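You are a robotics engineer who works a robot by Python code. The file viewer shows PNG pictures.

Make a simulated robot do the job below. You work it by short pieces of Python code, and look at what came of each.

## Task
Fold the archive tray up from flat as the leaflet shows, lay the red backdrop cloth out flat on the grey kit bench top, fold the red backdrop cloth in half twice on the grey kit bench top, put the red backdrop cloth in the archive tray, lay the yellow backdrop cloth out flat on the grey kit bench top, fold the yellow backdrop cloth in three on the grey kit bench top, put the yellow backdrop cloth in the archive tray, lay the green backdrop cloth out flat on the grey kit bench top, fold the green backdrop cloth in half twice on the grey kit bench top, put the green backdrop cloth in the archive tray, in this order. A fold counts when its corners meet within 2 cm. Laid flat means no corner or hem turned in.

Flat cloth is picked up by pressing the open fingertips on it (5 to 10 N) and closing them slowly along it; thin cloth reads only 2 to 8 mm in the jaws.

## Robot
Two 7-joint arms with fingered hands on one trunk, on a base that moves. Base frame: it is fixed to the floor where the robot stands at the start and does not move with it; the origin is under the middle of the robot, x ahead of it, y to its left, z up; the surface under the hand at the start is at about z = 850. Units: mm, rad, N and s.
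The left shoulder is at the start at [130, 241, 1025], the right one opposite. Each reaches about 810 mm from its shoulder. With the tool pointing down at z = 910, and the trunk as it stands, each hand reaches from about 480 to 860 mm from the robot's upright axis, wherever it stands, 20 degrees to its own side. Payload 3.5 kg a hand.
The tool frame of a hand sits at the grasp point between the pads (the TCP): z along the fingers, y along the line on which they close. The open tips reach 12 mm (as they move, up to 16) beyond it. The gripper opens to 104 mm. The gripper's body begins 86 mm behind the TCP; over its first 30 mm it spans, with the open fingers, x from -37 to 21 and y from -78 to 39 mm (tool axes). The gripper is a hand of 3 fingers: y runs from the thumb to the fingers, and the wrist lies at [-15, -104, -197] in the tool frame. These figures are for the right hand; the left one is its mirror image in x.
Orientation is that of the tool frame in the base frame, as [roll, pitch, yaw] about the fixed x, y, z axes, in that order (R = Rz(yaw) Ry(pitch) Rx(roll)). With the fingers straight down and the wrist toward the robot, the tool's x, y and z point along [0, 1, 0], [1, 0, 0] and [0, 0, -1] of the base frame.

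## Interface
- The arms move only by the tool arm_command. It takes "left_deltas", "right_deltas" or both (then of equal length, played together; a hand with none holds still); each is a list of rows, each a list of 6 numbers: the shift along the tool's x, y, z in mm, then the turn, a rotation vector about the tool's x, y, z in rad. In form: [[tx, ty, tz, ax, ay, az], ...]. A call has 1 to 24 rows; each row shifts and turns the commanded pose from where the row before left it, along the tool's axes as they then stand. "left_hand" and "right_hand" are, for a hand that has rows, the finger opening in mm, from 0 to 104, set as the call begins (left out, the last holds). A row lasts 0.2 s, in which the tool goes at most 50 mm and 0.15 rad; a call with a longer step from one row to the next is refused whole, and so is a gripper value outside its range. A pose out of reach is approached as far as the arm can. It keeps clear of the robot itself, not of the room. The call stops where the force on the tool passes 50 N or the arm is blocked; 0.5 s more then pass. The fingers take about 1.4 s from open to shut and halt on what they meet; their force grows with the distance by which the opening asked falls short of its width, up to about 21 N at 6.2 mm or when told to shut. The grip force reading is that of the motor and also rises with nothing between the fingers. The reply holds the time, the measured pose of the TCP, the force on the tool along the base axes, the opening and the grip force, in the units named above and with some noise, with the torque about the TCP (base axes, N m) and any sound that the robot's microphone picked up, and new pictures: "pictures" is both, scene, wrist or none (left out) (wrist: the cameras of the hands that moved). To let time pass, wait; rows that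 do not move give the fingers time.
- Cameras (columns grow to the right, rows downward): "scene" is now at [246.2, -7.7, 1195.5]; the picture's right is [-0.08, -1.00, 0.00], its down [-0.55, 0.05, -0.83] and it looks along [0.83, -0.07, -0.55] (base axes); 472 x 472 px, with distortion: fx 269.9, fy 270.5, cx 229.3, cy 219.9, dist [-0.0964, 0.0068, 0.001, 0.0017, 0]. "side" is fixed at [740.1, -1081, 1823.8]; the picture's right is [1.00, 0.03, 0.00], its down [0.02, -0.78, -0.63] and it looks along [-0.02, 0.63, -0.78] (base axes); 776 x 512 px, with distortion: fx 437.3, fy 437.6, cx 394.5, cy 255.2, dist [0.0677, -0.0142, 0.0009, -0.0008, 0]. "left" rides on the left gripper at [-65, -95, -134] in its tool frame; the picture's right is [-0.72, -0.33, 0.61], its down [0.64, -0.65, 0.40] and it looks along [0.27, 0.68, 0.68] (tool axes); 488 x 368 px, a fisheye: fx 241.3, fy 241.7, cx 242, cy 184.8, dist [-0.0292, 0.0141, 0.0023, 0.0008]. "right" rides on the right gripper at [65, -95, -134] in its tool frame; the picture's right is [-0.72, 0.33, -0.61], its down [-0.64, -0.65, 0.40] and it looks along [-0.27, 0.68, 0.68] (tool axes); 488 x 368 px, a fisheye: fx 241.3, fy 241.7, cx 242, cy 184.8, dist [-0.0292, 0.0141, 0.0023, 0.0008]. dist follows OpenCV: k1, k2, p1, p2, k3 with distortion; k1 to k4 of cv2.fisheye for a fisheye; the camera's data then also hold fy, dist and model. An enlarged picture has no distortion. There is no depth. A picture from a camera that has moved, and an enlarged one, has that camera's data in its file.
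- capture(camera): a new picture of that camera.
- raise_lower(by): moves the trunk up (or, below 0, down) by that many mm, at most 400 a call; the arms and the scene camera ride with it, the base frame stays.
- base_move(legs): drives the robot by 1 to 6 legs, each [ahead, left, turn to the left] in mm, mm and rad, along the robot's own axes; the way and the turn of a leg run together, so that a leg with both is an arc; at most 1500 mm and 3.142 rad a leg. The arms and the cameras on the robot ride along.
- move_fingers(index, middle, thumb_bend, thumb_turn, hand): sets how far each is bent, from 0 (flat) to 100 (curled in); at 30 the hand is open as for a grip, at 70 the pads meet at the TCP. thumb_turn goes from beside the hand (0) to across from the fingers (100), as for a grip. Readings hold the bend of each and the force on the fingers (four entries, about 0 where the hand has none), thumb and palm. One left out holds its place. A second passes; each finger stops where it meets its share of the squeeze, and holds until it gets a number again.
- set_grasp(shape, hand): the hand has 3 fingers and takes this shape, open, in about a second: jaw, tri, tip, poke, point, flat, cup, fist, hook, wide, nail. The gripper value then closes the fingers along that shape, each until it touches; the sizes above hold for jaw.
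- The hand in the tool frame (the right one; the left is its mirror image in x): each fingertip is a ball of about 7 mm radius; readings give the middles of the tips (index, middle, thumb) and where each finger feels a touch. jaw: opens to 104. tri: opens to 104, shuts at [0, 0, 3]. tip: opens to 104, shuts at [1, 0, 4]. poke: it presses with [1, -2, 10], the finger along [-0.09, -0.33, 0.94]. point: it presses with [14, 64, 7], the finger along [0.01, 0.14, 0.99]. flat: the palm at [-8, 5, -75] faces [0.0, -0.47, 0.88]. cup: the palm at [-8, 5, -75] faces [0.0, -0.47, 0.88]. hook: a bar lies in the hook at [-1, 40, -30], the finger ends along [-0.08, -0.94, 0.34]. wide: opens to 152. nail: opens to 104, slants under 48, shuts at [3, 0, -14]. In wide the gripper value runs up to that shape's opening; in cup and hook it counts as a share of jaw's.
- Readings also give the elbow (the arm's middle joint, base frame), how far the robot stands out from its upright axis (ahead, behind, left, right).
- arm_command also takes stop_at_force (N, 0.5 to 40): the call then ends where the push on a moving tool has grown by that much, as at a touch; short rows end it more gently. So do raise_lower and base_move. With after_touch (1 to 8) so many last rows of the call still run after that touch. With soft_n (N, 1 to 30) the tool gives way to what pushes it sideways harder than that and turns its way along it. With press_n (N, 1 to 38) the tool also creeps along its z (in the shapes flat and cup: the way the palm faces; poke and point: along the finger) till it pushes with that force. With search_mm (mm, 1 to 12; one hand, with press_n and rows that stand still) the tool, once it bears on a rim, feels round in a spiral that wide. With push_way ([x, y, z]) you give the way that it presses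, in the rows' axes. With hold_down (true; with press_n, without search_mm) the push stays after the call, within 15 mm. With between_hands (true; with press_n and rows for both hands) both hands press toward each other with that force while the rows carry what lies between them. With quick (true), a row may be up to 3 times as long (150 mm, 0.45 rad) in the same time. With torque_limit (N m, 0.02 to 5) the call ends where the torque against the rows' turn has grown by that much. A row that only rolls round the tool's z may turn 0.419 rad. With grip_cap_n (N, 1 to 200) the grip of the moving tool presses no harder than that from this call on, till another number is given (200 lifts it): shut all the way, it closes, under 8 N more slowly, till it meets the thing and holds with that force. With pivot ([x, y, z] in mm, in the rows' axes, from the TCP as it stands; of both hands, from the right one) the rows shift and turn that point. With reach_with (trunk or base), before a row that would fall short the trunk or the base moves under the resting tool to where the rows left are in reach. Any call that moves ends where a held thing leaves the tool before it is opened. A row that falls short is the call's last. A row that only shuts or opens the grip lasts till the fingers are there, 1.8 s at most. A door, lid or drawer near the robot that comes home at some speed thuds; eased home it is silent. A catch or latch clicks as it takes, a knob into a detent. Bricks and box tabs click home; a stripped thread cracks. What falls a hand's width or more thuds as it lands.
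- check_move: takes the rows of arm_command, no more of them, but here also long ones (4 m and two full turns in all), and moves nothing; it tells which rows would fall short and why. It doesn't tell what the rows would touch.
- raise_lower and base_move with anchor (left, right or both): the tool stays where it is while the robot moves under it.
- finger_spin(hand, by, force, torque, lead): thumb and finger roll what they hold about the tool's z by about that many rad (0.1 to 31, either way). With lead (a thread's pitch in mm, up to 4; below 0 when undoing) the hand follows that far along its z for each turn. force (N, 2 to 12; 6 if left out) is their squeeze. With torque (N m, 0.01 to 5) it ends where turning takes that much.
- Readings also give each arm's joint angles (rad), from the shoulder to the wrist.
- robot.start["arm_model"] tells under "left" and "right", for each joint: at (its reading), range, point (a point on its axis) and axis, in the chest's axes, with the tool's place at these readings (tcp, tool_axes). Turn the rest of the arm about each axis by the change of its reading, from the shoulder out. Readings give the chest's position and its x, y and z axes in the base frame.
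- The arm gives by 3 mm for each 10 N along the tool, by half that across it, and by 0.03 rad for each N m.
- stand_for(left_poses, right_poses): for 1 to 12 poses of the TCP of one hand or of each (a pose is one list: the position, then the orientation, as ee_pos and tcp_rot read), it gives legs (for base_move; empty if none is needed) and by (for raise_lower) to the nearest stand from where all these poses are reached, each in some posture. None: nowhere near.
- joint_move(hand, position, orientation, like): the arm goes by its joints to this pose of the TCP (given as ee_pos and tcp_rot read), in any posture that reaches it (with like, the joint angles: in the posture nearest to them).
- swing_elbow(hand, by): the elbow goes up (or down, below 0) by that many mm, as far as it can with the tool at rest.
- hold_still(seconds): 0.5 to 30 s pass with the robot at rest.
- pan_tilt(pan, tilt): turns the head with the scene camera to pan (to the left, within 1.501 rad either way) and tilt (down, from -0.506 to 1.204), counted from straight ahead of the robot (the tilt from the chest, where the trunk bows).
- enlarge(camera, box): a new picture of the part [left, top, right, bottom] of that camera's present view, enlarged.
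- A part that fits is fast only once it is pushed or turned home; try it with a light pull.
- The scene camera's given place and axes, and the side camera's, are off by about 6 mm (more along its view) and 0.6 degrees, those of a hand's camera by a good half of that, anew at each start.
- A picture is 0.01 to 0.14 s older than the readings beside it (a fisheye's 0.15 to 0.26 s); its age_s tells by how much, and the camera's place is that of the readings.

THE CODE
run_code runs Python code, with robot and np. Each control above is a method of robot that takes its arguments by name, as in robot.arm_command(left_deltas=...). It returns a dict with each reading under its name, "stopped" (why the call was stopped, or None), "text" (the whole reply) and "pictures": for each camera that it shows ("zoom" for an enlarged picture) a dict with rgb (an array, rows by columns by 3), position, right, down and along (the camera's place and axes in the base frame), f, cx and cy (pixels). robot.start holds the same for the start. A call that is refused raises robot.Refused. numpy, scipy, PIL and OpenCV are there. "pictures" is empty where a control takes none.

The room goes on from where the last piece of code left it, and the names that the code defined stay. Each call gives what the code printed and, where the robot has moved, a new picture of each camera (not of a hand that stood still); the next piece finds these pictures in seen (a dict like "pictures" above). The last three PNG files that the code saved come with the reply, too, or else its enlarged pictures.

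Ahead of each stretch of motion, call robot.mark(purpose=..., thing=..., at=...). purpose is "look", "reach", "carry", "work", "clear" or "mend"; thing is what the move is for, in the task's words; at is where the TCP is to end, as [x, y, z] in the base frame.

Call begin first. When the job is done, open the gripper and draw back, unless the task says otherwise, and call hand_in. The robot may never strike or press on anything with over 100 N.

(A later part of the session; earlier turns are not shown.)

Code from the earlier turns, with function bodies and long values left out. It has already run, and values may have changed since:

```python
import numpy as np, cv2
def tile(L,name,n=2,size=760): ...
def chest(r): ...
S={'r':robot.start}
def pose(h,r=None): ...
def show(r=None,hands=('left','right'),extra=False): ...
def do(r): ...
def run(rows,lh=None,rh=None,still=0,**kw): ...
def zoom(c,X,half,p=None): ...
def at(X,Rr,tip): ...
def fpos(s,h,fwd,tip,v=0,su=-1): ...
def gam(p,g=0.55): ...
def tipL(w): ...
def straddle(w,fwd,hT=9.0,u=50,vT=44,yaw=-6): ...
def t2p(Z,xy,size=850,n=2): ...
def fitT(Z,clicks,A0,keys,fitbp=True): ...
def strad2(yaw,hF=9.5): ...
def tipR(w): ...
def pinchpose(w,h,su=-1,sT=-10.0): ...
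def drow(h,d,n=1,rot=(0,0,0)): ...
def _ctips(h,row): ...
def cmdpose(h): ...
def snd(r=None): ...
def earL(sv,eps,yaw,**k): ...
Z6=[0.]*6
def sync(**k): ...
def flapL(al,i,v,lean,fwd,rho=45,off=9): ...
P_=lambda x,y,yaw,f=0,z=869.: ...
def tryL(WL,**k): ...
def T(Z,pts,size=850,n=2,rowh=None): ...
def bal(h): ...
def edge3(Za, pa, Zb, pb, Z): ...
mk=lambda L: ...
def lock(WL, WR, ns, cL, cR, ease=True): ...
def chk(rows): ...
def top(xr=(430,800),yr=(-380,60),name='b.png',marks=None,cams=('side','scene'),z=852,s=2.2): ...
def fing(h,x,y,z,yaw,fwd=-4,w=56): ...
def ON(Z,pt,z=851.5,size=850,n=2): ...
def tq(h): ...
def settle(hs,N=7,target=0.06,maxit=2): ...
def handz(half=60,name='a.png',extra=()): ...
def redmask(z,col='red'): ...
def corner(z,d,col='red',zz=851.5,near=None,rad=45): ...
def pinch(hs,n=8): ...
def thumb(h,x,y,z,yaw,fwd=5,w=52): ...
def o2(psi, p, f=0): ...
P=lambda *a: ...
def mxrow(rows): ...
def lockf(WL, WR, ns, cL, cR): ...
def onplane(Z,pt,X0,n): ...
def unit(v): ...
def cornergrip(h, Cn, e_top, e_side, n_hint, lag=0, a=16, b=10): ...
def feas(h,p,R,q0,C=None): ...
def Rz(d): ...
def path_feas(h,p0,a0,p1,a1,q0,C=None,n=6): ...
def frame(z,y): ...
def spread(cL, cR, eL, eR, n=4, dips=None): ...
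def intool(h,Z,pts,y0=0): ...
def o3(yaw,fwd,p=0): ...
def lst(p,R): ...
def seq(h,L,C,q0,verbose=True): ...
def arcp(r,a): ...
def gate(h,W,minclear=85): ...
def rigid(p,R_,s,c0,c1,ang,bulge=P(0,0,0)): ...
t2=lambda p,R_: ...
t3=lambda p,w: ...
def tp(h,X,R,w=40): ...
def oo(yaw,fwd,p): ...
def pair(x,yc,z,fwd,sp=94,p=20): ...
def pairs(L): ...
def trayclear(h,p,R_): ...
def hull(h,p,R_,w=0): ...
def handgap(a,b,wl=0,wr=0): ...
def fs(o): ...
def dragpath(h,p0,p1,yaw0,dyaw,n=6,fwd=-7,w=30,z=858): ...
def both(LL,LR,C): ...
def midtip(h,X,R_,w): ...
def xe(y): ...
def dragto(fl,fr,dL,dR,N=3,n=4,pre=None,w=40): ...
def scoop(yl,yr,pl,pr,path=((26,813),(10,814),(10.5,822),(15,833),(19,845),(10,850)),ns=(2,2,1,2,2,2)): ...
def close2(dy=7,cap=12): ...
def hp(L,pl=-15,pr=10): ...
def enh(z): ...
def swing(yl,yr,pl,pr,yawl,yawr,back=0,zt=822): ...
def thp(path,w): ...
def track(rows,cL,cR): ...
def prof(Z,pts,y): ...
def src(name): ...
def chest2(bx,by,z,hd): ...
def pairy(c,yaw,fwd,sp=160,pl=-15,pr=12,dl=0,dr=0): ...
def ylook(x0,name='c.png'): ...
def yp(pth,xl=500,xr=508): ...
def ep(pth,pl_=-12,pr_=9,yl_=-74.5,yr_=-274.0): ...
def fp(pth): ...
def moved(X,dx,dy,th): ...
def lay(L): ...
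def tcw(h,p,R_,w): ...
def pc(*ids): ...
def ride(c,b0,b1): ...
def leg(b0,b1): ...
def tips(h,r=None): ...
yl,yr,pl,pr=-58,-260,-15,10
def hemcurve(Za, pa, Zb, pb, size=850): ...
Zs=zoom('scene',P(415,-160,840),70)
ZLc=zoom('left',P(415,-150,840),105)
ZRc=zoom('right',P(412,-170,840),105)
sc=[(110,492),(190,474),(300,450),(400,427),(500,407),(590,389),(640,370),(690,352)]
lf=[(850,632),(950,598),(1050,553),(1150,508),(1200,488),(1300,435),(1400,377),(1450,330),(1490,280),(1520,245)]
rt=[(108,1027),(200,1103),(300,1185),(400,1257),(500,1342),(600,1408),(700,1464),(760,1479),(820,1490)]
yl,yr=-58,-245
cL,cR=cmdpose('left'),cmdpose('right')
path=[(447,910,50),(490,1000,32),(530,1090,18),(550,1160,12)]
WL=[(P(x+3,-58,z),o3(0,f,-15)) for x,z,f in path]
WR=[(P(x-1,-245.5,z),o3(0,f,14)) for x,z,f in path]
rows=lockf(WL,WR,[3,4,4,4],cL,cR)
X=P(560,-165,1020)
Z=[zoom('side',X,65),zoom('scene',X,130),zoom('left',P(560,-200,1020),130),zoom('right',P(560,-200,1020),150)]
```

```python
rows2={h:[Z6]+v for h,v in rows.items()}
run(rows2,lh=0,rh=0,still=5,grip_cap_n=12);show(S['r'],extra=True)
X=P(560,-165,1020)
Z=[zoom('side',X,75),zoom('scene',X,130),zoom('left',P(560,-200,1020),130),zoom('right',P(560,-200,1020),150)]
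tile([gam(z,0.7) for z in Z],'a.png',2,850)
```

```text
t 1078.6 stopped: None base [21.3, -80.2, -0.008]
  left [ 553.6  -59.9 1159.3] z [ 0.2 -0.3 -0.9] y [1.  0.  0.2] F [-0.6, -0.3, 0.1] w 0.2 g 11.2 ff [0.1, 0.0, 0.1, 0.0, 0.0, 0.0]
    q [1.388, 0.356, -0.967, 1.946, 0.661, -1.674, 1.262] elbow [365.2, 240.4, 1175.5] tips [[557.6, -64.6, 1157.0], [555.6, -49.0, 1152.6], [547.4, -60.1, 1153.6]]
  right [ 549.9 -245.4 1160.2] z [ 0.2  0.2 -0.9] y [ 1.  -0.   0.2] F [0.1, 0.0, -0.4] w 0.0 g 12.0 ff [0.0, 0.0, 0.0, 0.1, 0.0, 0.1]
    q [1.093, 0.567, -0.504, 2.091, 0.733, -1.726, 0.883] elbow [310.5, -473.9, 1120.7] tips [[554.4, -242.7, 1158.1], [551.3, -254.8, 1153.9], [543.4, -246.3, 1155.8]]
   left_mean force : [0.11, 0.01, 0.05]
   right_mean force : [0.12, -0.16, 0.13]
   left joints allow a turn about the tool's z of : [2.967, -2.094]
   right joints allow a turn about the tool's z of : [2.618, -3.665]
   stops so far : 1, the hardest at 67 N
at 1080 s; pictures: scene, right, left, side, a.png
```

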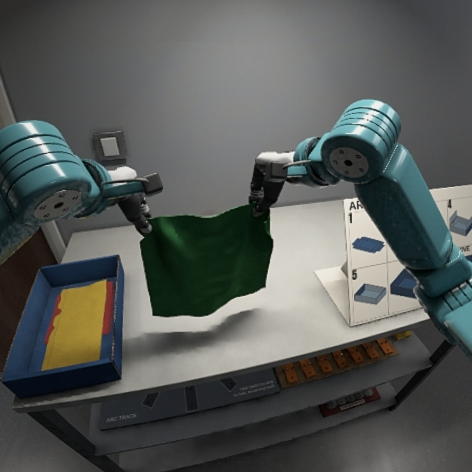

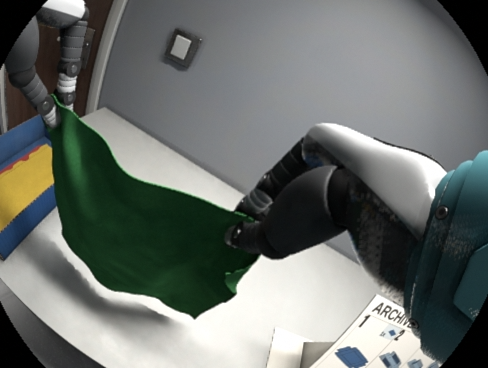

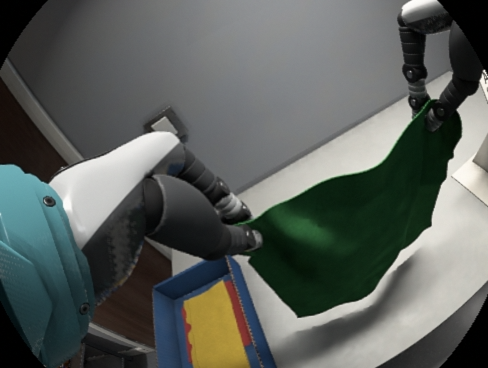

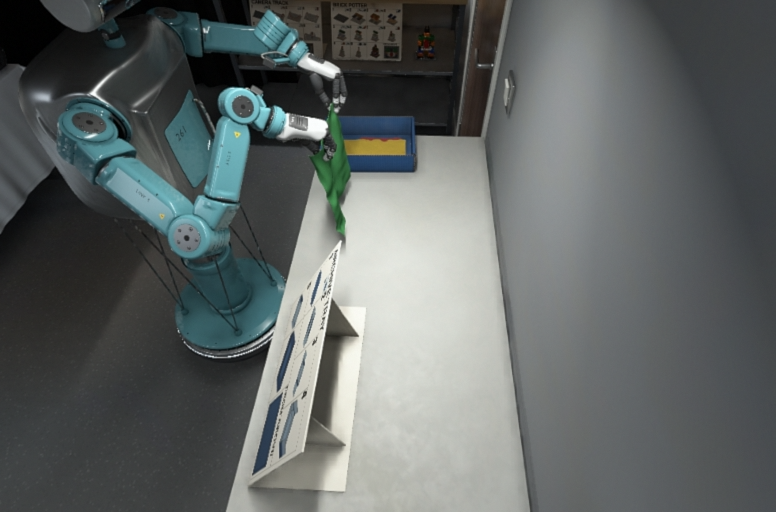

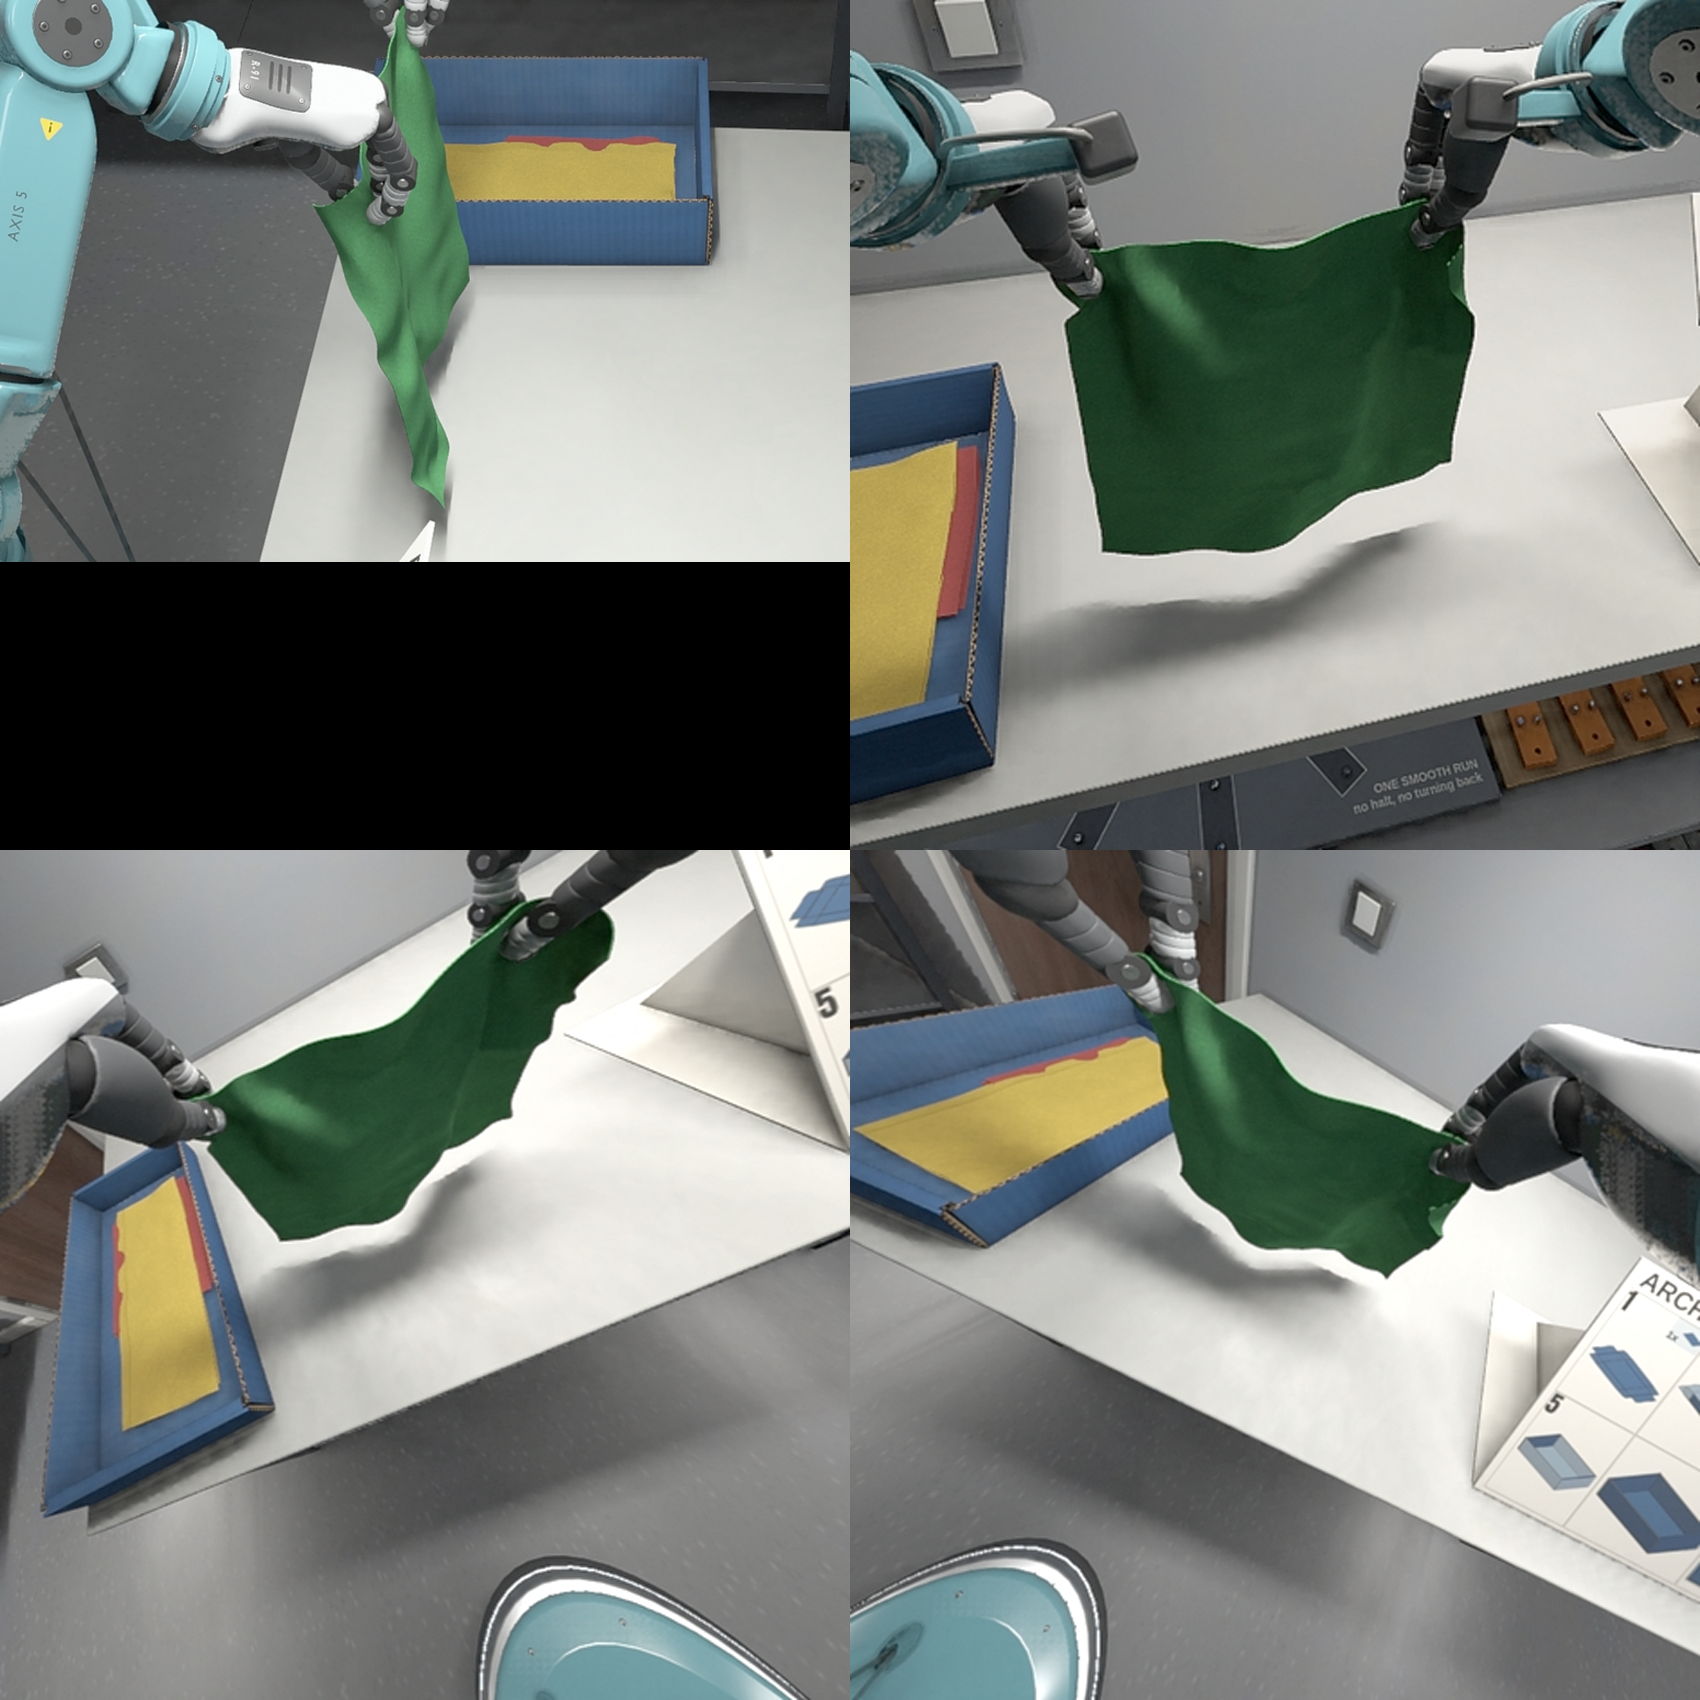

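```python
D_=T(Z,[(469,281),(1103,550),(280,1240),(1183,1175)]);C_=T(Z,[(444,508),(1451,461),(512,1116),(1389,1277)]);print(np.linalg.norm(D_-C_))
C=chest(S['r']);qL=S['r']['left_joint angles'];qR=S['r']['right_joint angles']
for f in (12,4,-4):
    L=[(510,1150,(12+f)/2),(470,1135,f),(450,1120,f),(480,1085,f),(540,1030,f/2)]
    print(f,fs(seq('right',[(P(x,-245.5,z),o3(0,ff,14)) for x,z,ff in L],C,qR)))
    print('  ',fs(seq('left',[(P(x+4,-58,z),o3(0,ff,-15)) for x,z,ff in L],C,qL)))
for f in (-5,-15):
    L=[(600,960,0),(680,885,f),(700,876,f),(720,880,f)]
    print(f,fs(seq('right',[(P(x,-245.5,z),o3(0,ff,12)) for x,z,ff in L],C,qR)))
    print('  ',fs(seq('left',[(P(x+4,-58,z),o3(0,ff,-15)) for x,z,ff in L],C,qL)))
```

```text
[571.9 -28.  900.2] [1.  0.2 1.9 2.2] [[561.8, 28.2], [610.3, -20.8], [590.4, -18.3], [591.7, -6.2]]
[ 572.4 -295.5  916.4] [5.8 2.3 6.4 2.3] [[566.3, -237.5], [628.1, -320.7], [591.7, -335.7], [596.2, -308.3]]
267.96492602424036
12 [(0.0, 0.0, 0.22, 6.0, 251.0), (0.0, 0.0, 0.09, 4.0, 263.0), (4.0, 0.02, 0.03, 4.0, 267.0), (0.0, 0.0, 0.1, 4.0, 248.0), (0.0, 0.0, 0.42, 4.0, 223.0)]
   [(0.0, 0.0, 0.24, 6.0, 428.0), (0.0, 0.0, 0.15, 6.0, 435.0), (0.0, 0.0, 0.11, 6.0, 438.0), (0.0, 0.0, 0.27, 4.0, 427.0), (0.0, 0.0, 0.51, 6.0, 417.0)]
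4 [(0.0, 0.0, 0.17, 6.0, 251.0), (0.0, 0.0, 0.08, 6.0, 263.0), (0.0, 0.0, 0.07, 6.0, 268.0), (0.0, 0.0, 0.2, 4.0, 248.0), (0.0, 0.0, 0.44, 6.0, 223.0)]
   [(0.0, 0.0, 0.22, 6.0, 428.0), (0.0, 0.0, 0.13, 6.0, 435.0), (0.0, 0.0, 0.1, 6.0, 438.0), (0.0, 0.0, 0.24, 6.0, 427.0), (0.0, 0.0, 0.48, 6.0, 417.0)]
-4 [(0.0, 0.0, 0.12, 6.0, 251.0), (0.0, 0.0, 0.03, 6.0, 263.0), (0.0, 0.0, 0.03, 6.0, 268.0), (0.0, 0.0, 0.17, 6.0, 248.0), (0.0, 0.0, 0.41, 6.0, 222.0)]
   [(0.0, 0.0, 0.2, 6.0, 428.0), (0.0, 0.0, 0.1, 6.0, 435.0), (0.0, 0.0, 0.08, 6.0, 438.0), (0.0, 0.0, 0.21, 6.0, 427.0), (0.0, 0.0, 0.46, 6.0, 417.0)]
-5 [(0.0, 0.0, 0.65, 6.0, 199.0), (0.0, 0.0, 0.67, 2.0, 162.0), (0.0, 0.0, 0.6, 2.0, 162.0), (0.0, 0.0, 0.41, 4.0, 168.0)]
   [(0.0, 0.0, 0.73, 2.0, 423.0), (0.0, 0.0, 0.44, 2.0, 454.0), (0.0, 0.0, 0.24, 4.0, 461.0), (11.0, 0.04, 0.16, 4.0, 465.0)]
-15 [(0.0, 0.0, 0.65, 6.0, 199.0), (0.0, 0.0, 0.55, 2.0, 166.0), (4.0, 0.02, 0.17, 4.0, 172.0), (14.0, 0.07, 0.16, 4.0, 173.0)]
   [(0.0, 0.0, 0.73, 2.0, 423.0), (4.0, 0.02, 0.18, 4.0, 453.0), (16.0, 0.07, 0.16, 4.0, 460.0), (26.0, 0.11, 0.16, 4.0, 465.0)]
at 1080 s; pictures: none, as the robot has not moved
```

```python
cL,cR=cmdpose('left'),cmdpose('right')
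def gp(L,yl=-58,yr=-245.5,pl=-15,pr=14,dx=4): return [(P(x+dx,yl,z),o3(0,f,pl)) for x,z,f in L],[(P(x,yr,z),o3(0,f,pr)) for x,z,f in L]
WL,WR=gp([(512,1148,9),(483,1130,6),(478,1104,6),(500,1074,6),(560,1014,4),(612,964,1)])
rows=lockf(WL,WR,[3,4,4,3,4,4],cL,cR)
gate('left',WL)
if gate('right',WR) and chk(rows):
    robot.mark(purpose='work',thing='green backdrop cloth',at=[725,-245,880])
    run(rows,still=1);show(S['r'],extra=True)
X=P(560,-165,890)
Z=[zoom('side',X,55),zoom('scene',X,110),zoom('left',P(540,-160,860),130),zoom('right',P(540,-200,860),150)]
tile([gam(z,0.7) for z in Z],'a.png',2,850)
ZZ=top((420,720),(-330,10),s=2.0)
```

```text
left [(0.0, 0.0, 0.23, 6.0, 428.0), (0.0, 0.0, 0.17, 6.0, 432.0), (0.0, 0.0, 0.21, 6.0, 429.0), (0.0, 0.0, 0.32, 6.0, 422.0), (0.0, 0.0, 0.57, 6.0, 417.0), (0.0, 0.0, 0.72, 2.0, 425.0)]
right [(0.0, 0.0, 0.19, 6.0, 250.0), (0.0, 0.0, 0.14, 6.0, 257.0), (0.0, 0.0, 0.17, 4.0, 253.0), (0.0, 0.0, 0.25, 4.0, 240.0), (0.0, 0.0, 0.54, 6.0, 215.0), (0.0, 0.0, 0.7, 6.0, 192.0)]
22 rows [(np.float64(23.2), np.float64(0.019)), (np.float64(23.2), np.float64(0.019))] every row is in reach
left fingertips at the last pose, as now bent (base frame): [[619.0, -63.0, 961.0], [616.0, -48.0, 957.0], [608.0, -58.0, 960.0]]
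right fingertips at the last pose, as now bent (base frame): [[615.0, -243.0, 961.0], [612.0, -255.0, 958.0], [604.0, -247.0, 961.0]]
t 1085.3 stopped: None base [21.3, -80.2, -0.008]
  left [618.1 -59.3 964.4] z [ 0.  -0.3 -1. ] y [ 1. -0.  0.] F [-0.2, -0.1, -0.2] w 0.2 g 12.2 ff [0.1, 0.0, 0.0, 0.1, 0.1, 0.0]
    q [1.157, 0.316, -1.124, 1.482, 0.607, -1.216, 1.126] elbow [343.5, 224.2, 1107.3] tips [[621.5, -64.0, 961.4], [618.8, -48.4, 957.4], [610.9, -59.5, 960.0]]
  right [ 611.1 -245.9  964.5] z [ 0.   0.2 -1. ] y [ 1. -0.  0.] F [0.1, -0.1, -0.3] w 0.0 g 11.7 ff [0.0, 0.1, 0.0, 0.0, 0.0, 0.0]
    q [0.899, 0.548, -0.73, 1.653, 0.656, -1.262, 0.775] elbow [282.1, -464.6, 1068.9] tips [[615.1, -243.2, 961.6], [612.6, -255.4, 957.9], [603.9, -246.8, 961.4]]
   left joints allow a turn about the tool's z of : [1.571, -1.396]
   right joints allow a turn about the tool's z of : [1.92, -1.745]
   stops so far : 1, the hardest at 67 N
at 1085 s; pictures: scene, right, left, side, a.png, b.png
```

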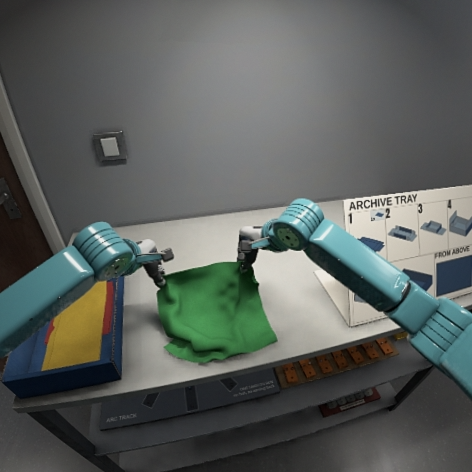

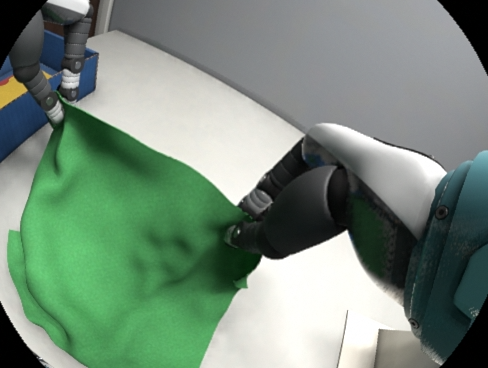

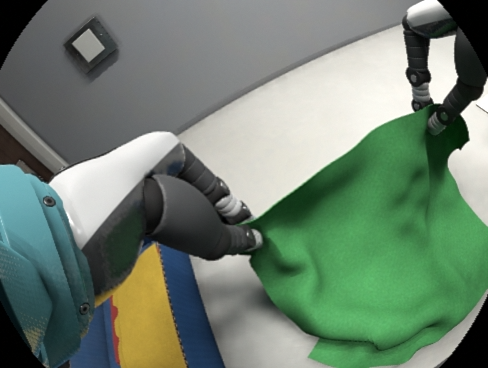

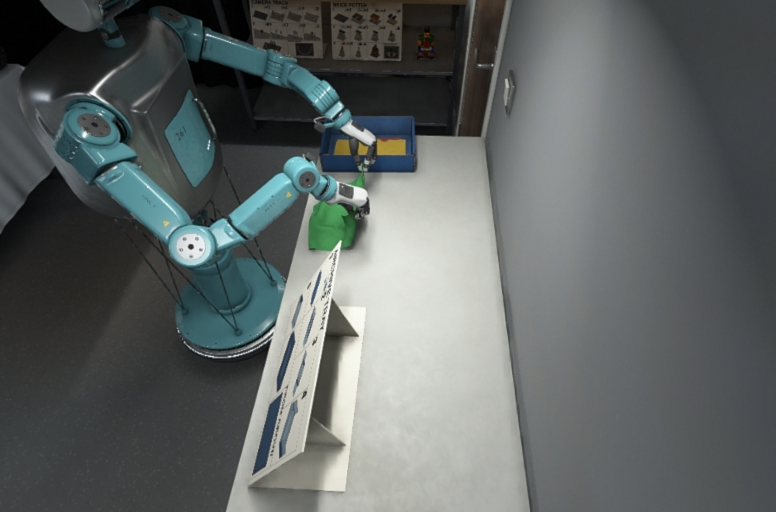

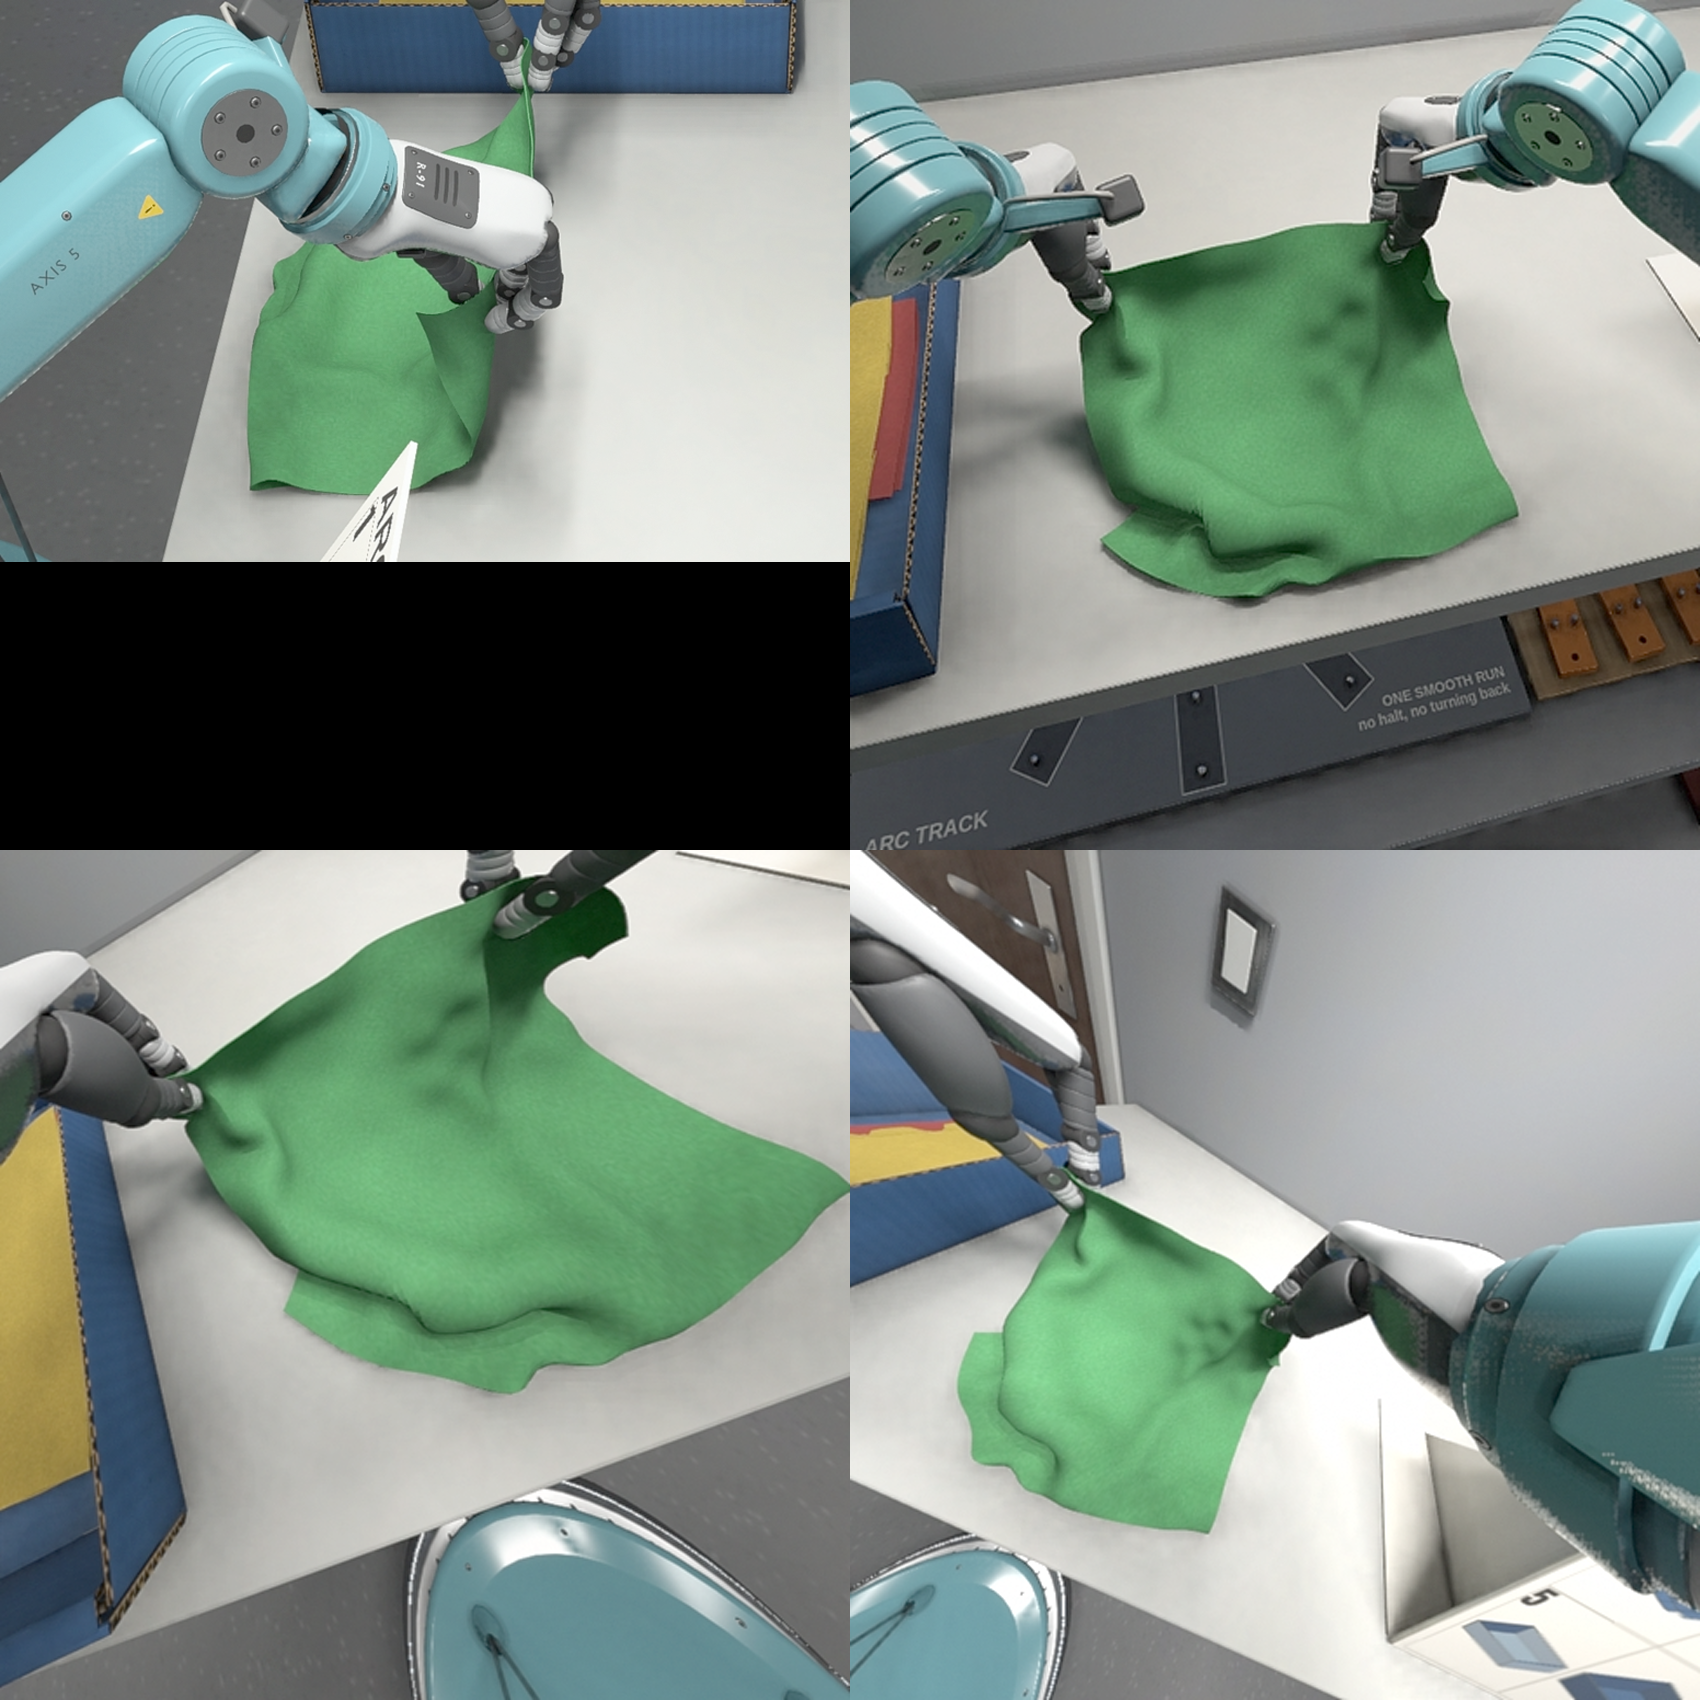

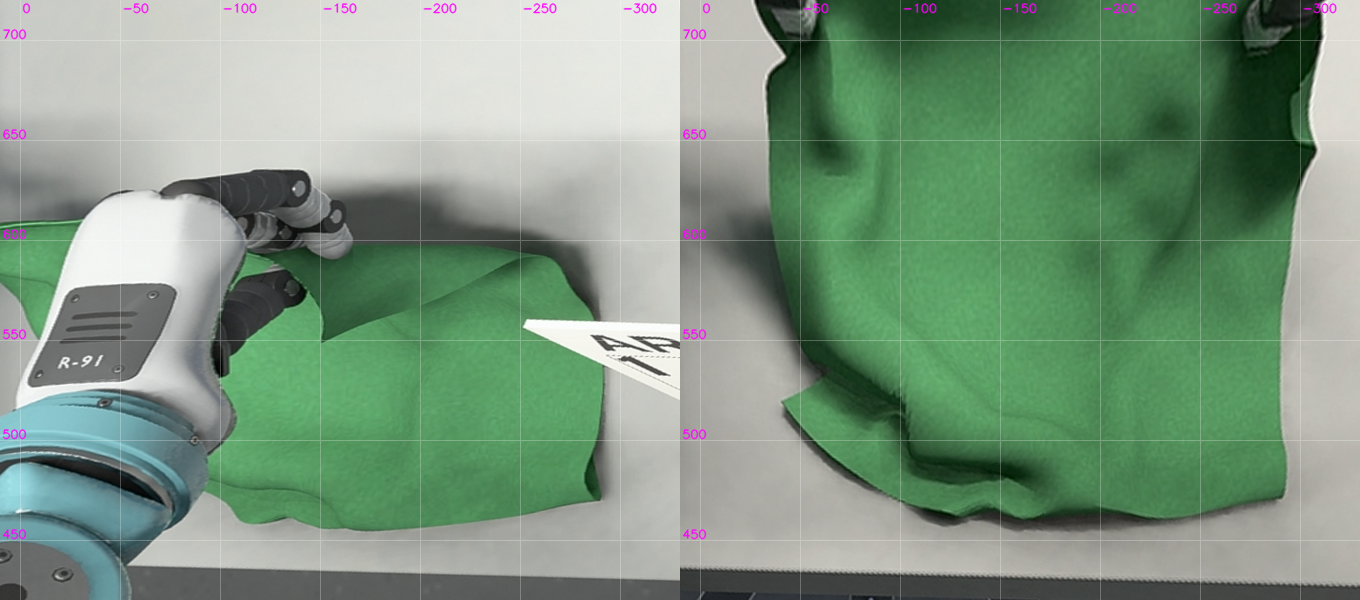

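```python
Z=[zoom('side',P(480,-270,855),14),zoom('scene',P(470,-230,855),40),zoom('side',P(490,-110,855),18),zoom('scene',P(490,-100,855),40)]
tile([gam(z,0.7) for z in Z],'a.png',2,850)
```

```text
at 1085 s; pictures: a.png
```

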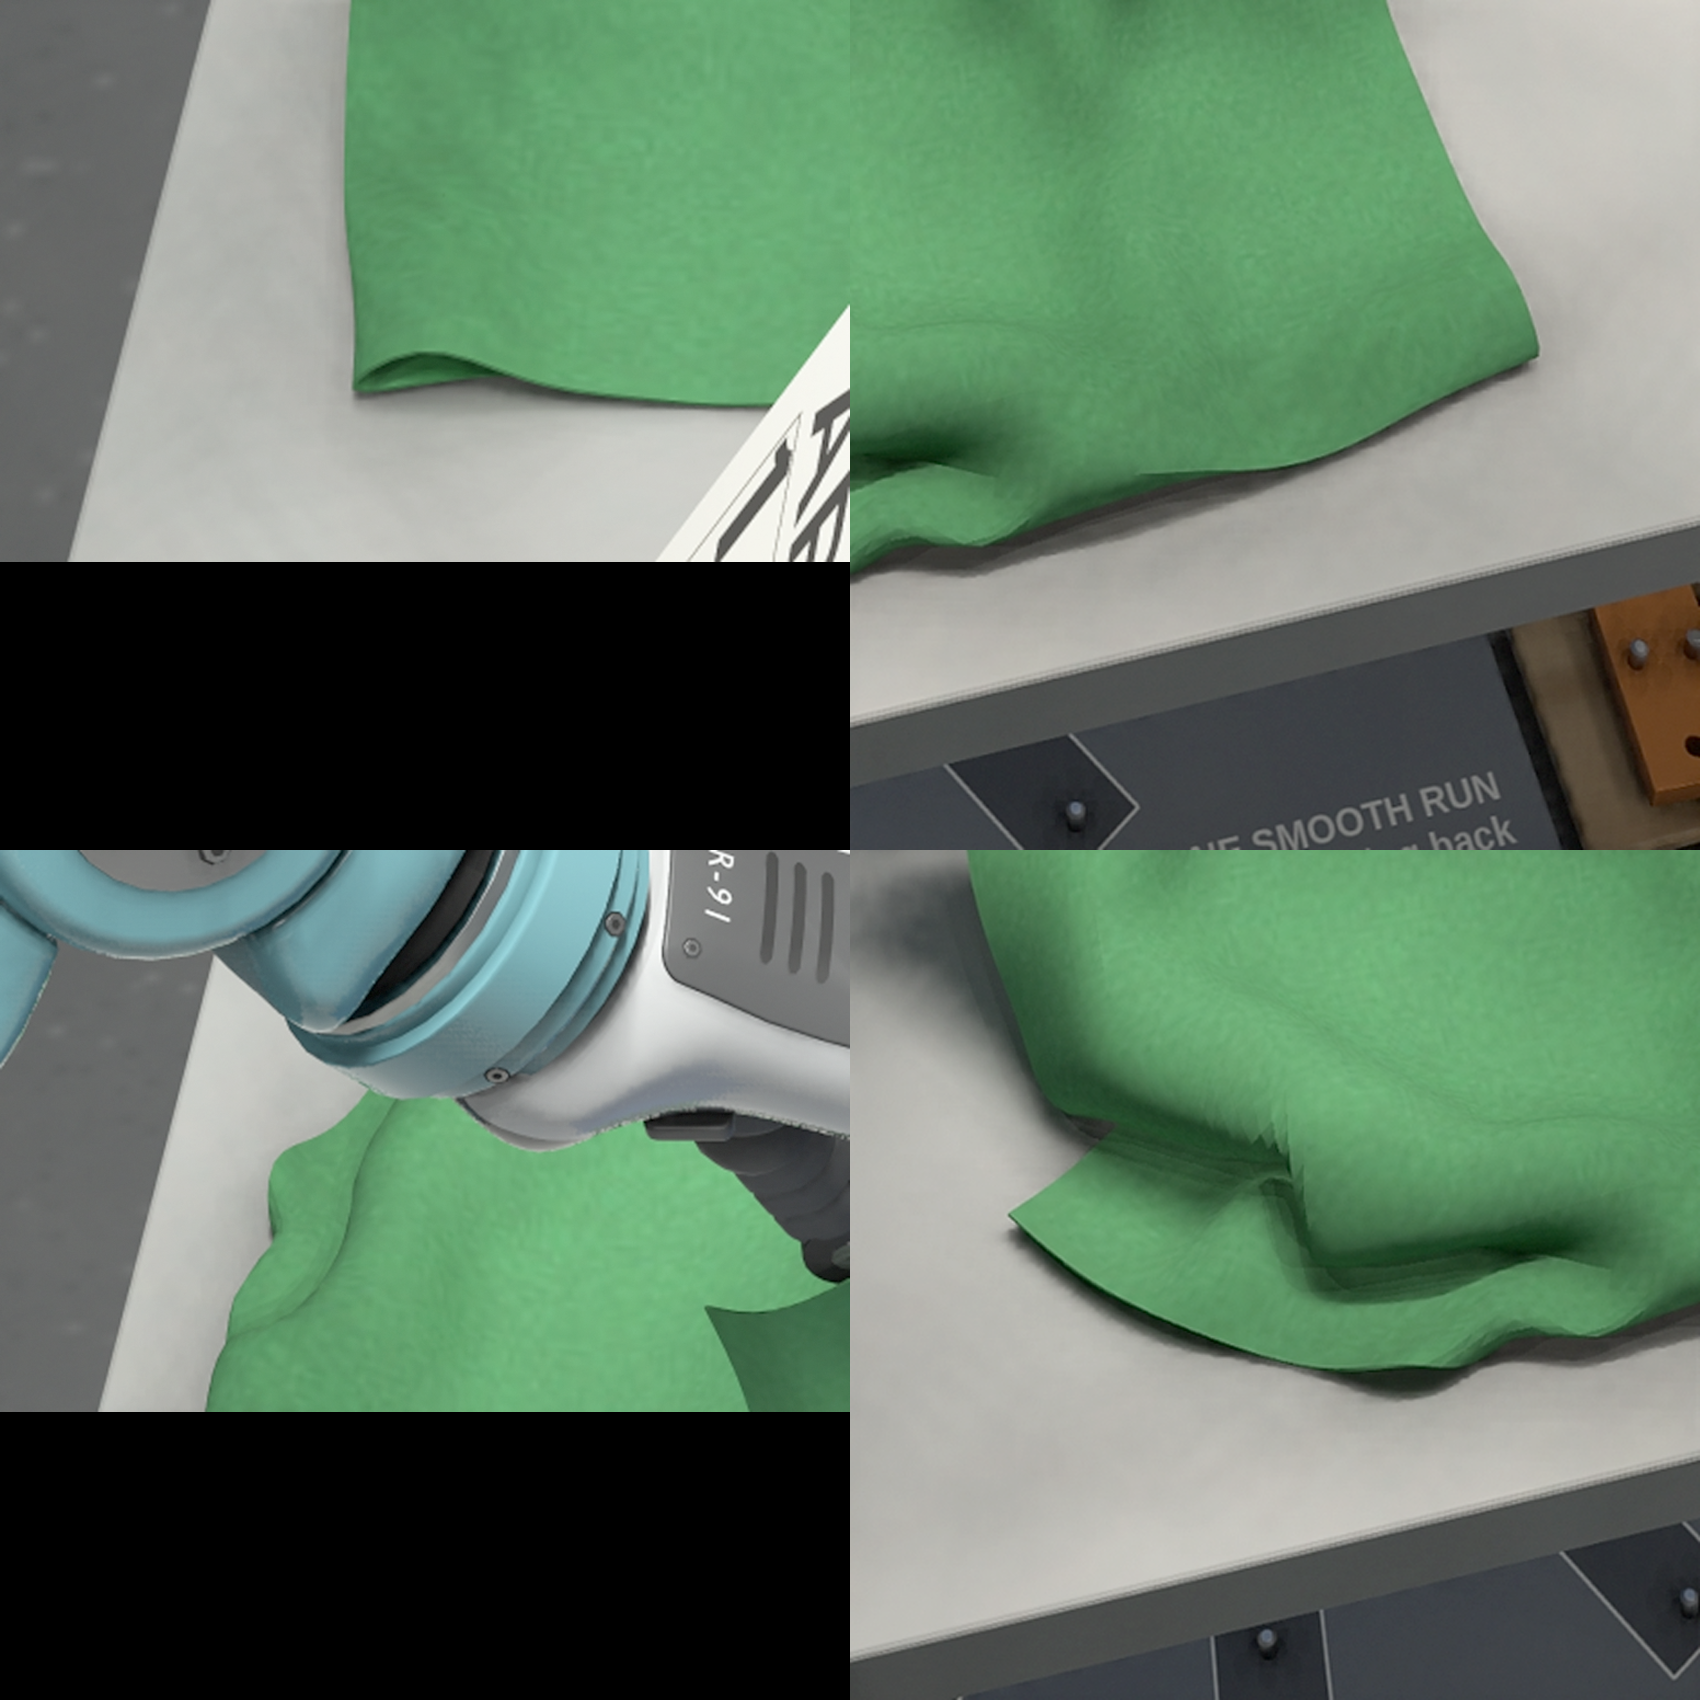

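```python
cL,cR=cmdpose('left'),cmdpose('right')
WL,WR=gp([(555,1035,4),(505,1105,6),(487,1134,6)])
rows=lockf(WL,WR,[3,3,2],cL,cR)
if gate('right',WR) and chk(rows):
    robot.mark(purpose='mend',thing='green backdrop cloth',at=[400,-273,1134])
    r=run(rows)
    if not r['stopped']:
        do(robot.base_move(legs=[[-88,-28,0.008]]));show(S['r'],extra=True)
m=(pose('left')[0]+pose('right')[0])/2
Z=[zoom('side',m+P(0,0,-180),70),zoom('scene',m+P(0,0,-180),130),zoom('left',m+P(0,0,-200),130),zoom('right',m+P(0,0,-200),130)]
tile([gam(z,0.7) for z in Z],'a.png',2,850)
```

```text
right [(0.0, 0.0, 0.51, 4.0, 220.0), (0.0, 0.0, 0.28, 4.0, 244.0), (0.0, 0.0, 0.22, 6.0, 256.0)]
8 rows [(np.float64(30.7), np.float64(0.02)), (np.float64(30.7), np.float64(0.02))] every row is in reach
left fingertips at the last pose, as now bent (base frame): [[495.0, -63.0, 1131.0], [493.0, -47.0, 1127.0], [484.0, -58.0, 1129.0]]
right fingertips at the last pose, as now bent (base frame): [[491.0, -242.0, 1131.0], [489.0, -255.0, 1128.0], [481.0, -247.0, 1130.0]]
t 1089.5 stopped: None base [-66.3, -109.0, 0.007]
  left [ 405.7  -83.5 1133.9] z [ 0.1 -0.3 -1. ] y [1.  0.  0.1] F [0.4, -0.6, -0.2] w 0.2 g 12.7 ff [0.0, 0.1, 0.0, 0.1, 0.0, 0.1]
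    q [1.354, 0.379, -0.99, 2.124, 0.75, -1.808, 1.415] elbow [272.1, 222.3, 1165.6] tips [[409.5, -88.1, 1131.2], [406.9, -72.6, 1127.0], [398.9, -83.8, 1128.9]]
  right [ 401.4 -270.3 1134.2] z [ 0.1  0.2 -1. ] y [1.  0.  0.1] F [-0.1, 0.6, 0.7] w 0.0 g 12.0 ff [0.0, 0.1, 0.0, 0.0, 0.1, 0.1]
    q [1.08, 0.707, -0.578, 2.283, 0.89, -1.782, 1.093] elbow [205.5, -529.7, 1127.4] tips [[405.6, -267.6, 1131.6], [403.6, -279.8, 1127.8], [394.5, -271.3, 1130.5]]
   stops so far : 1, the hardest at 67 N
at 1093 s; pictures: scene, right, left, side, a.png
```

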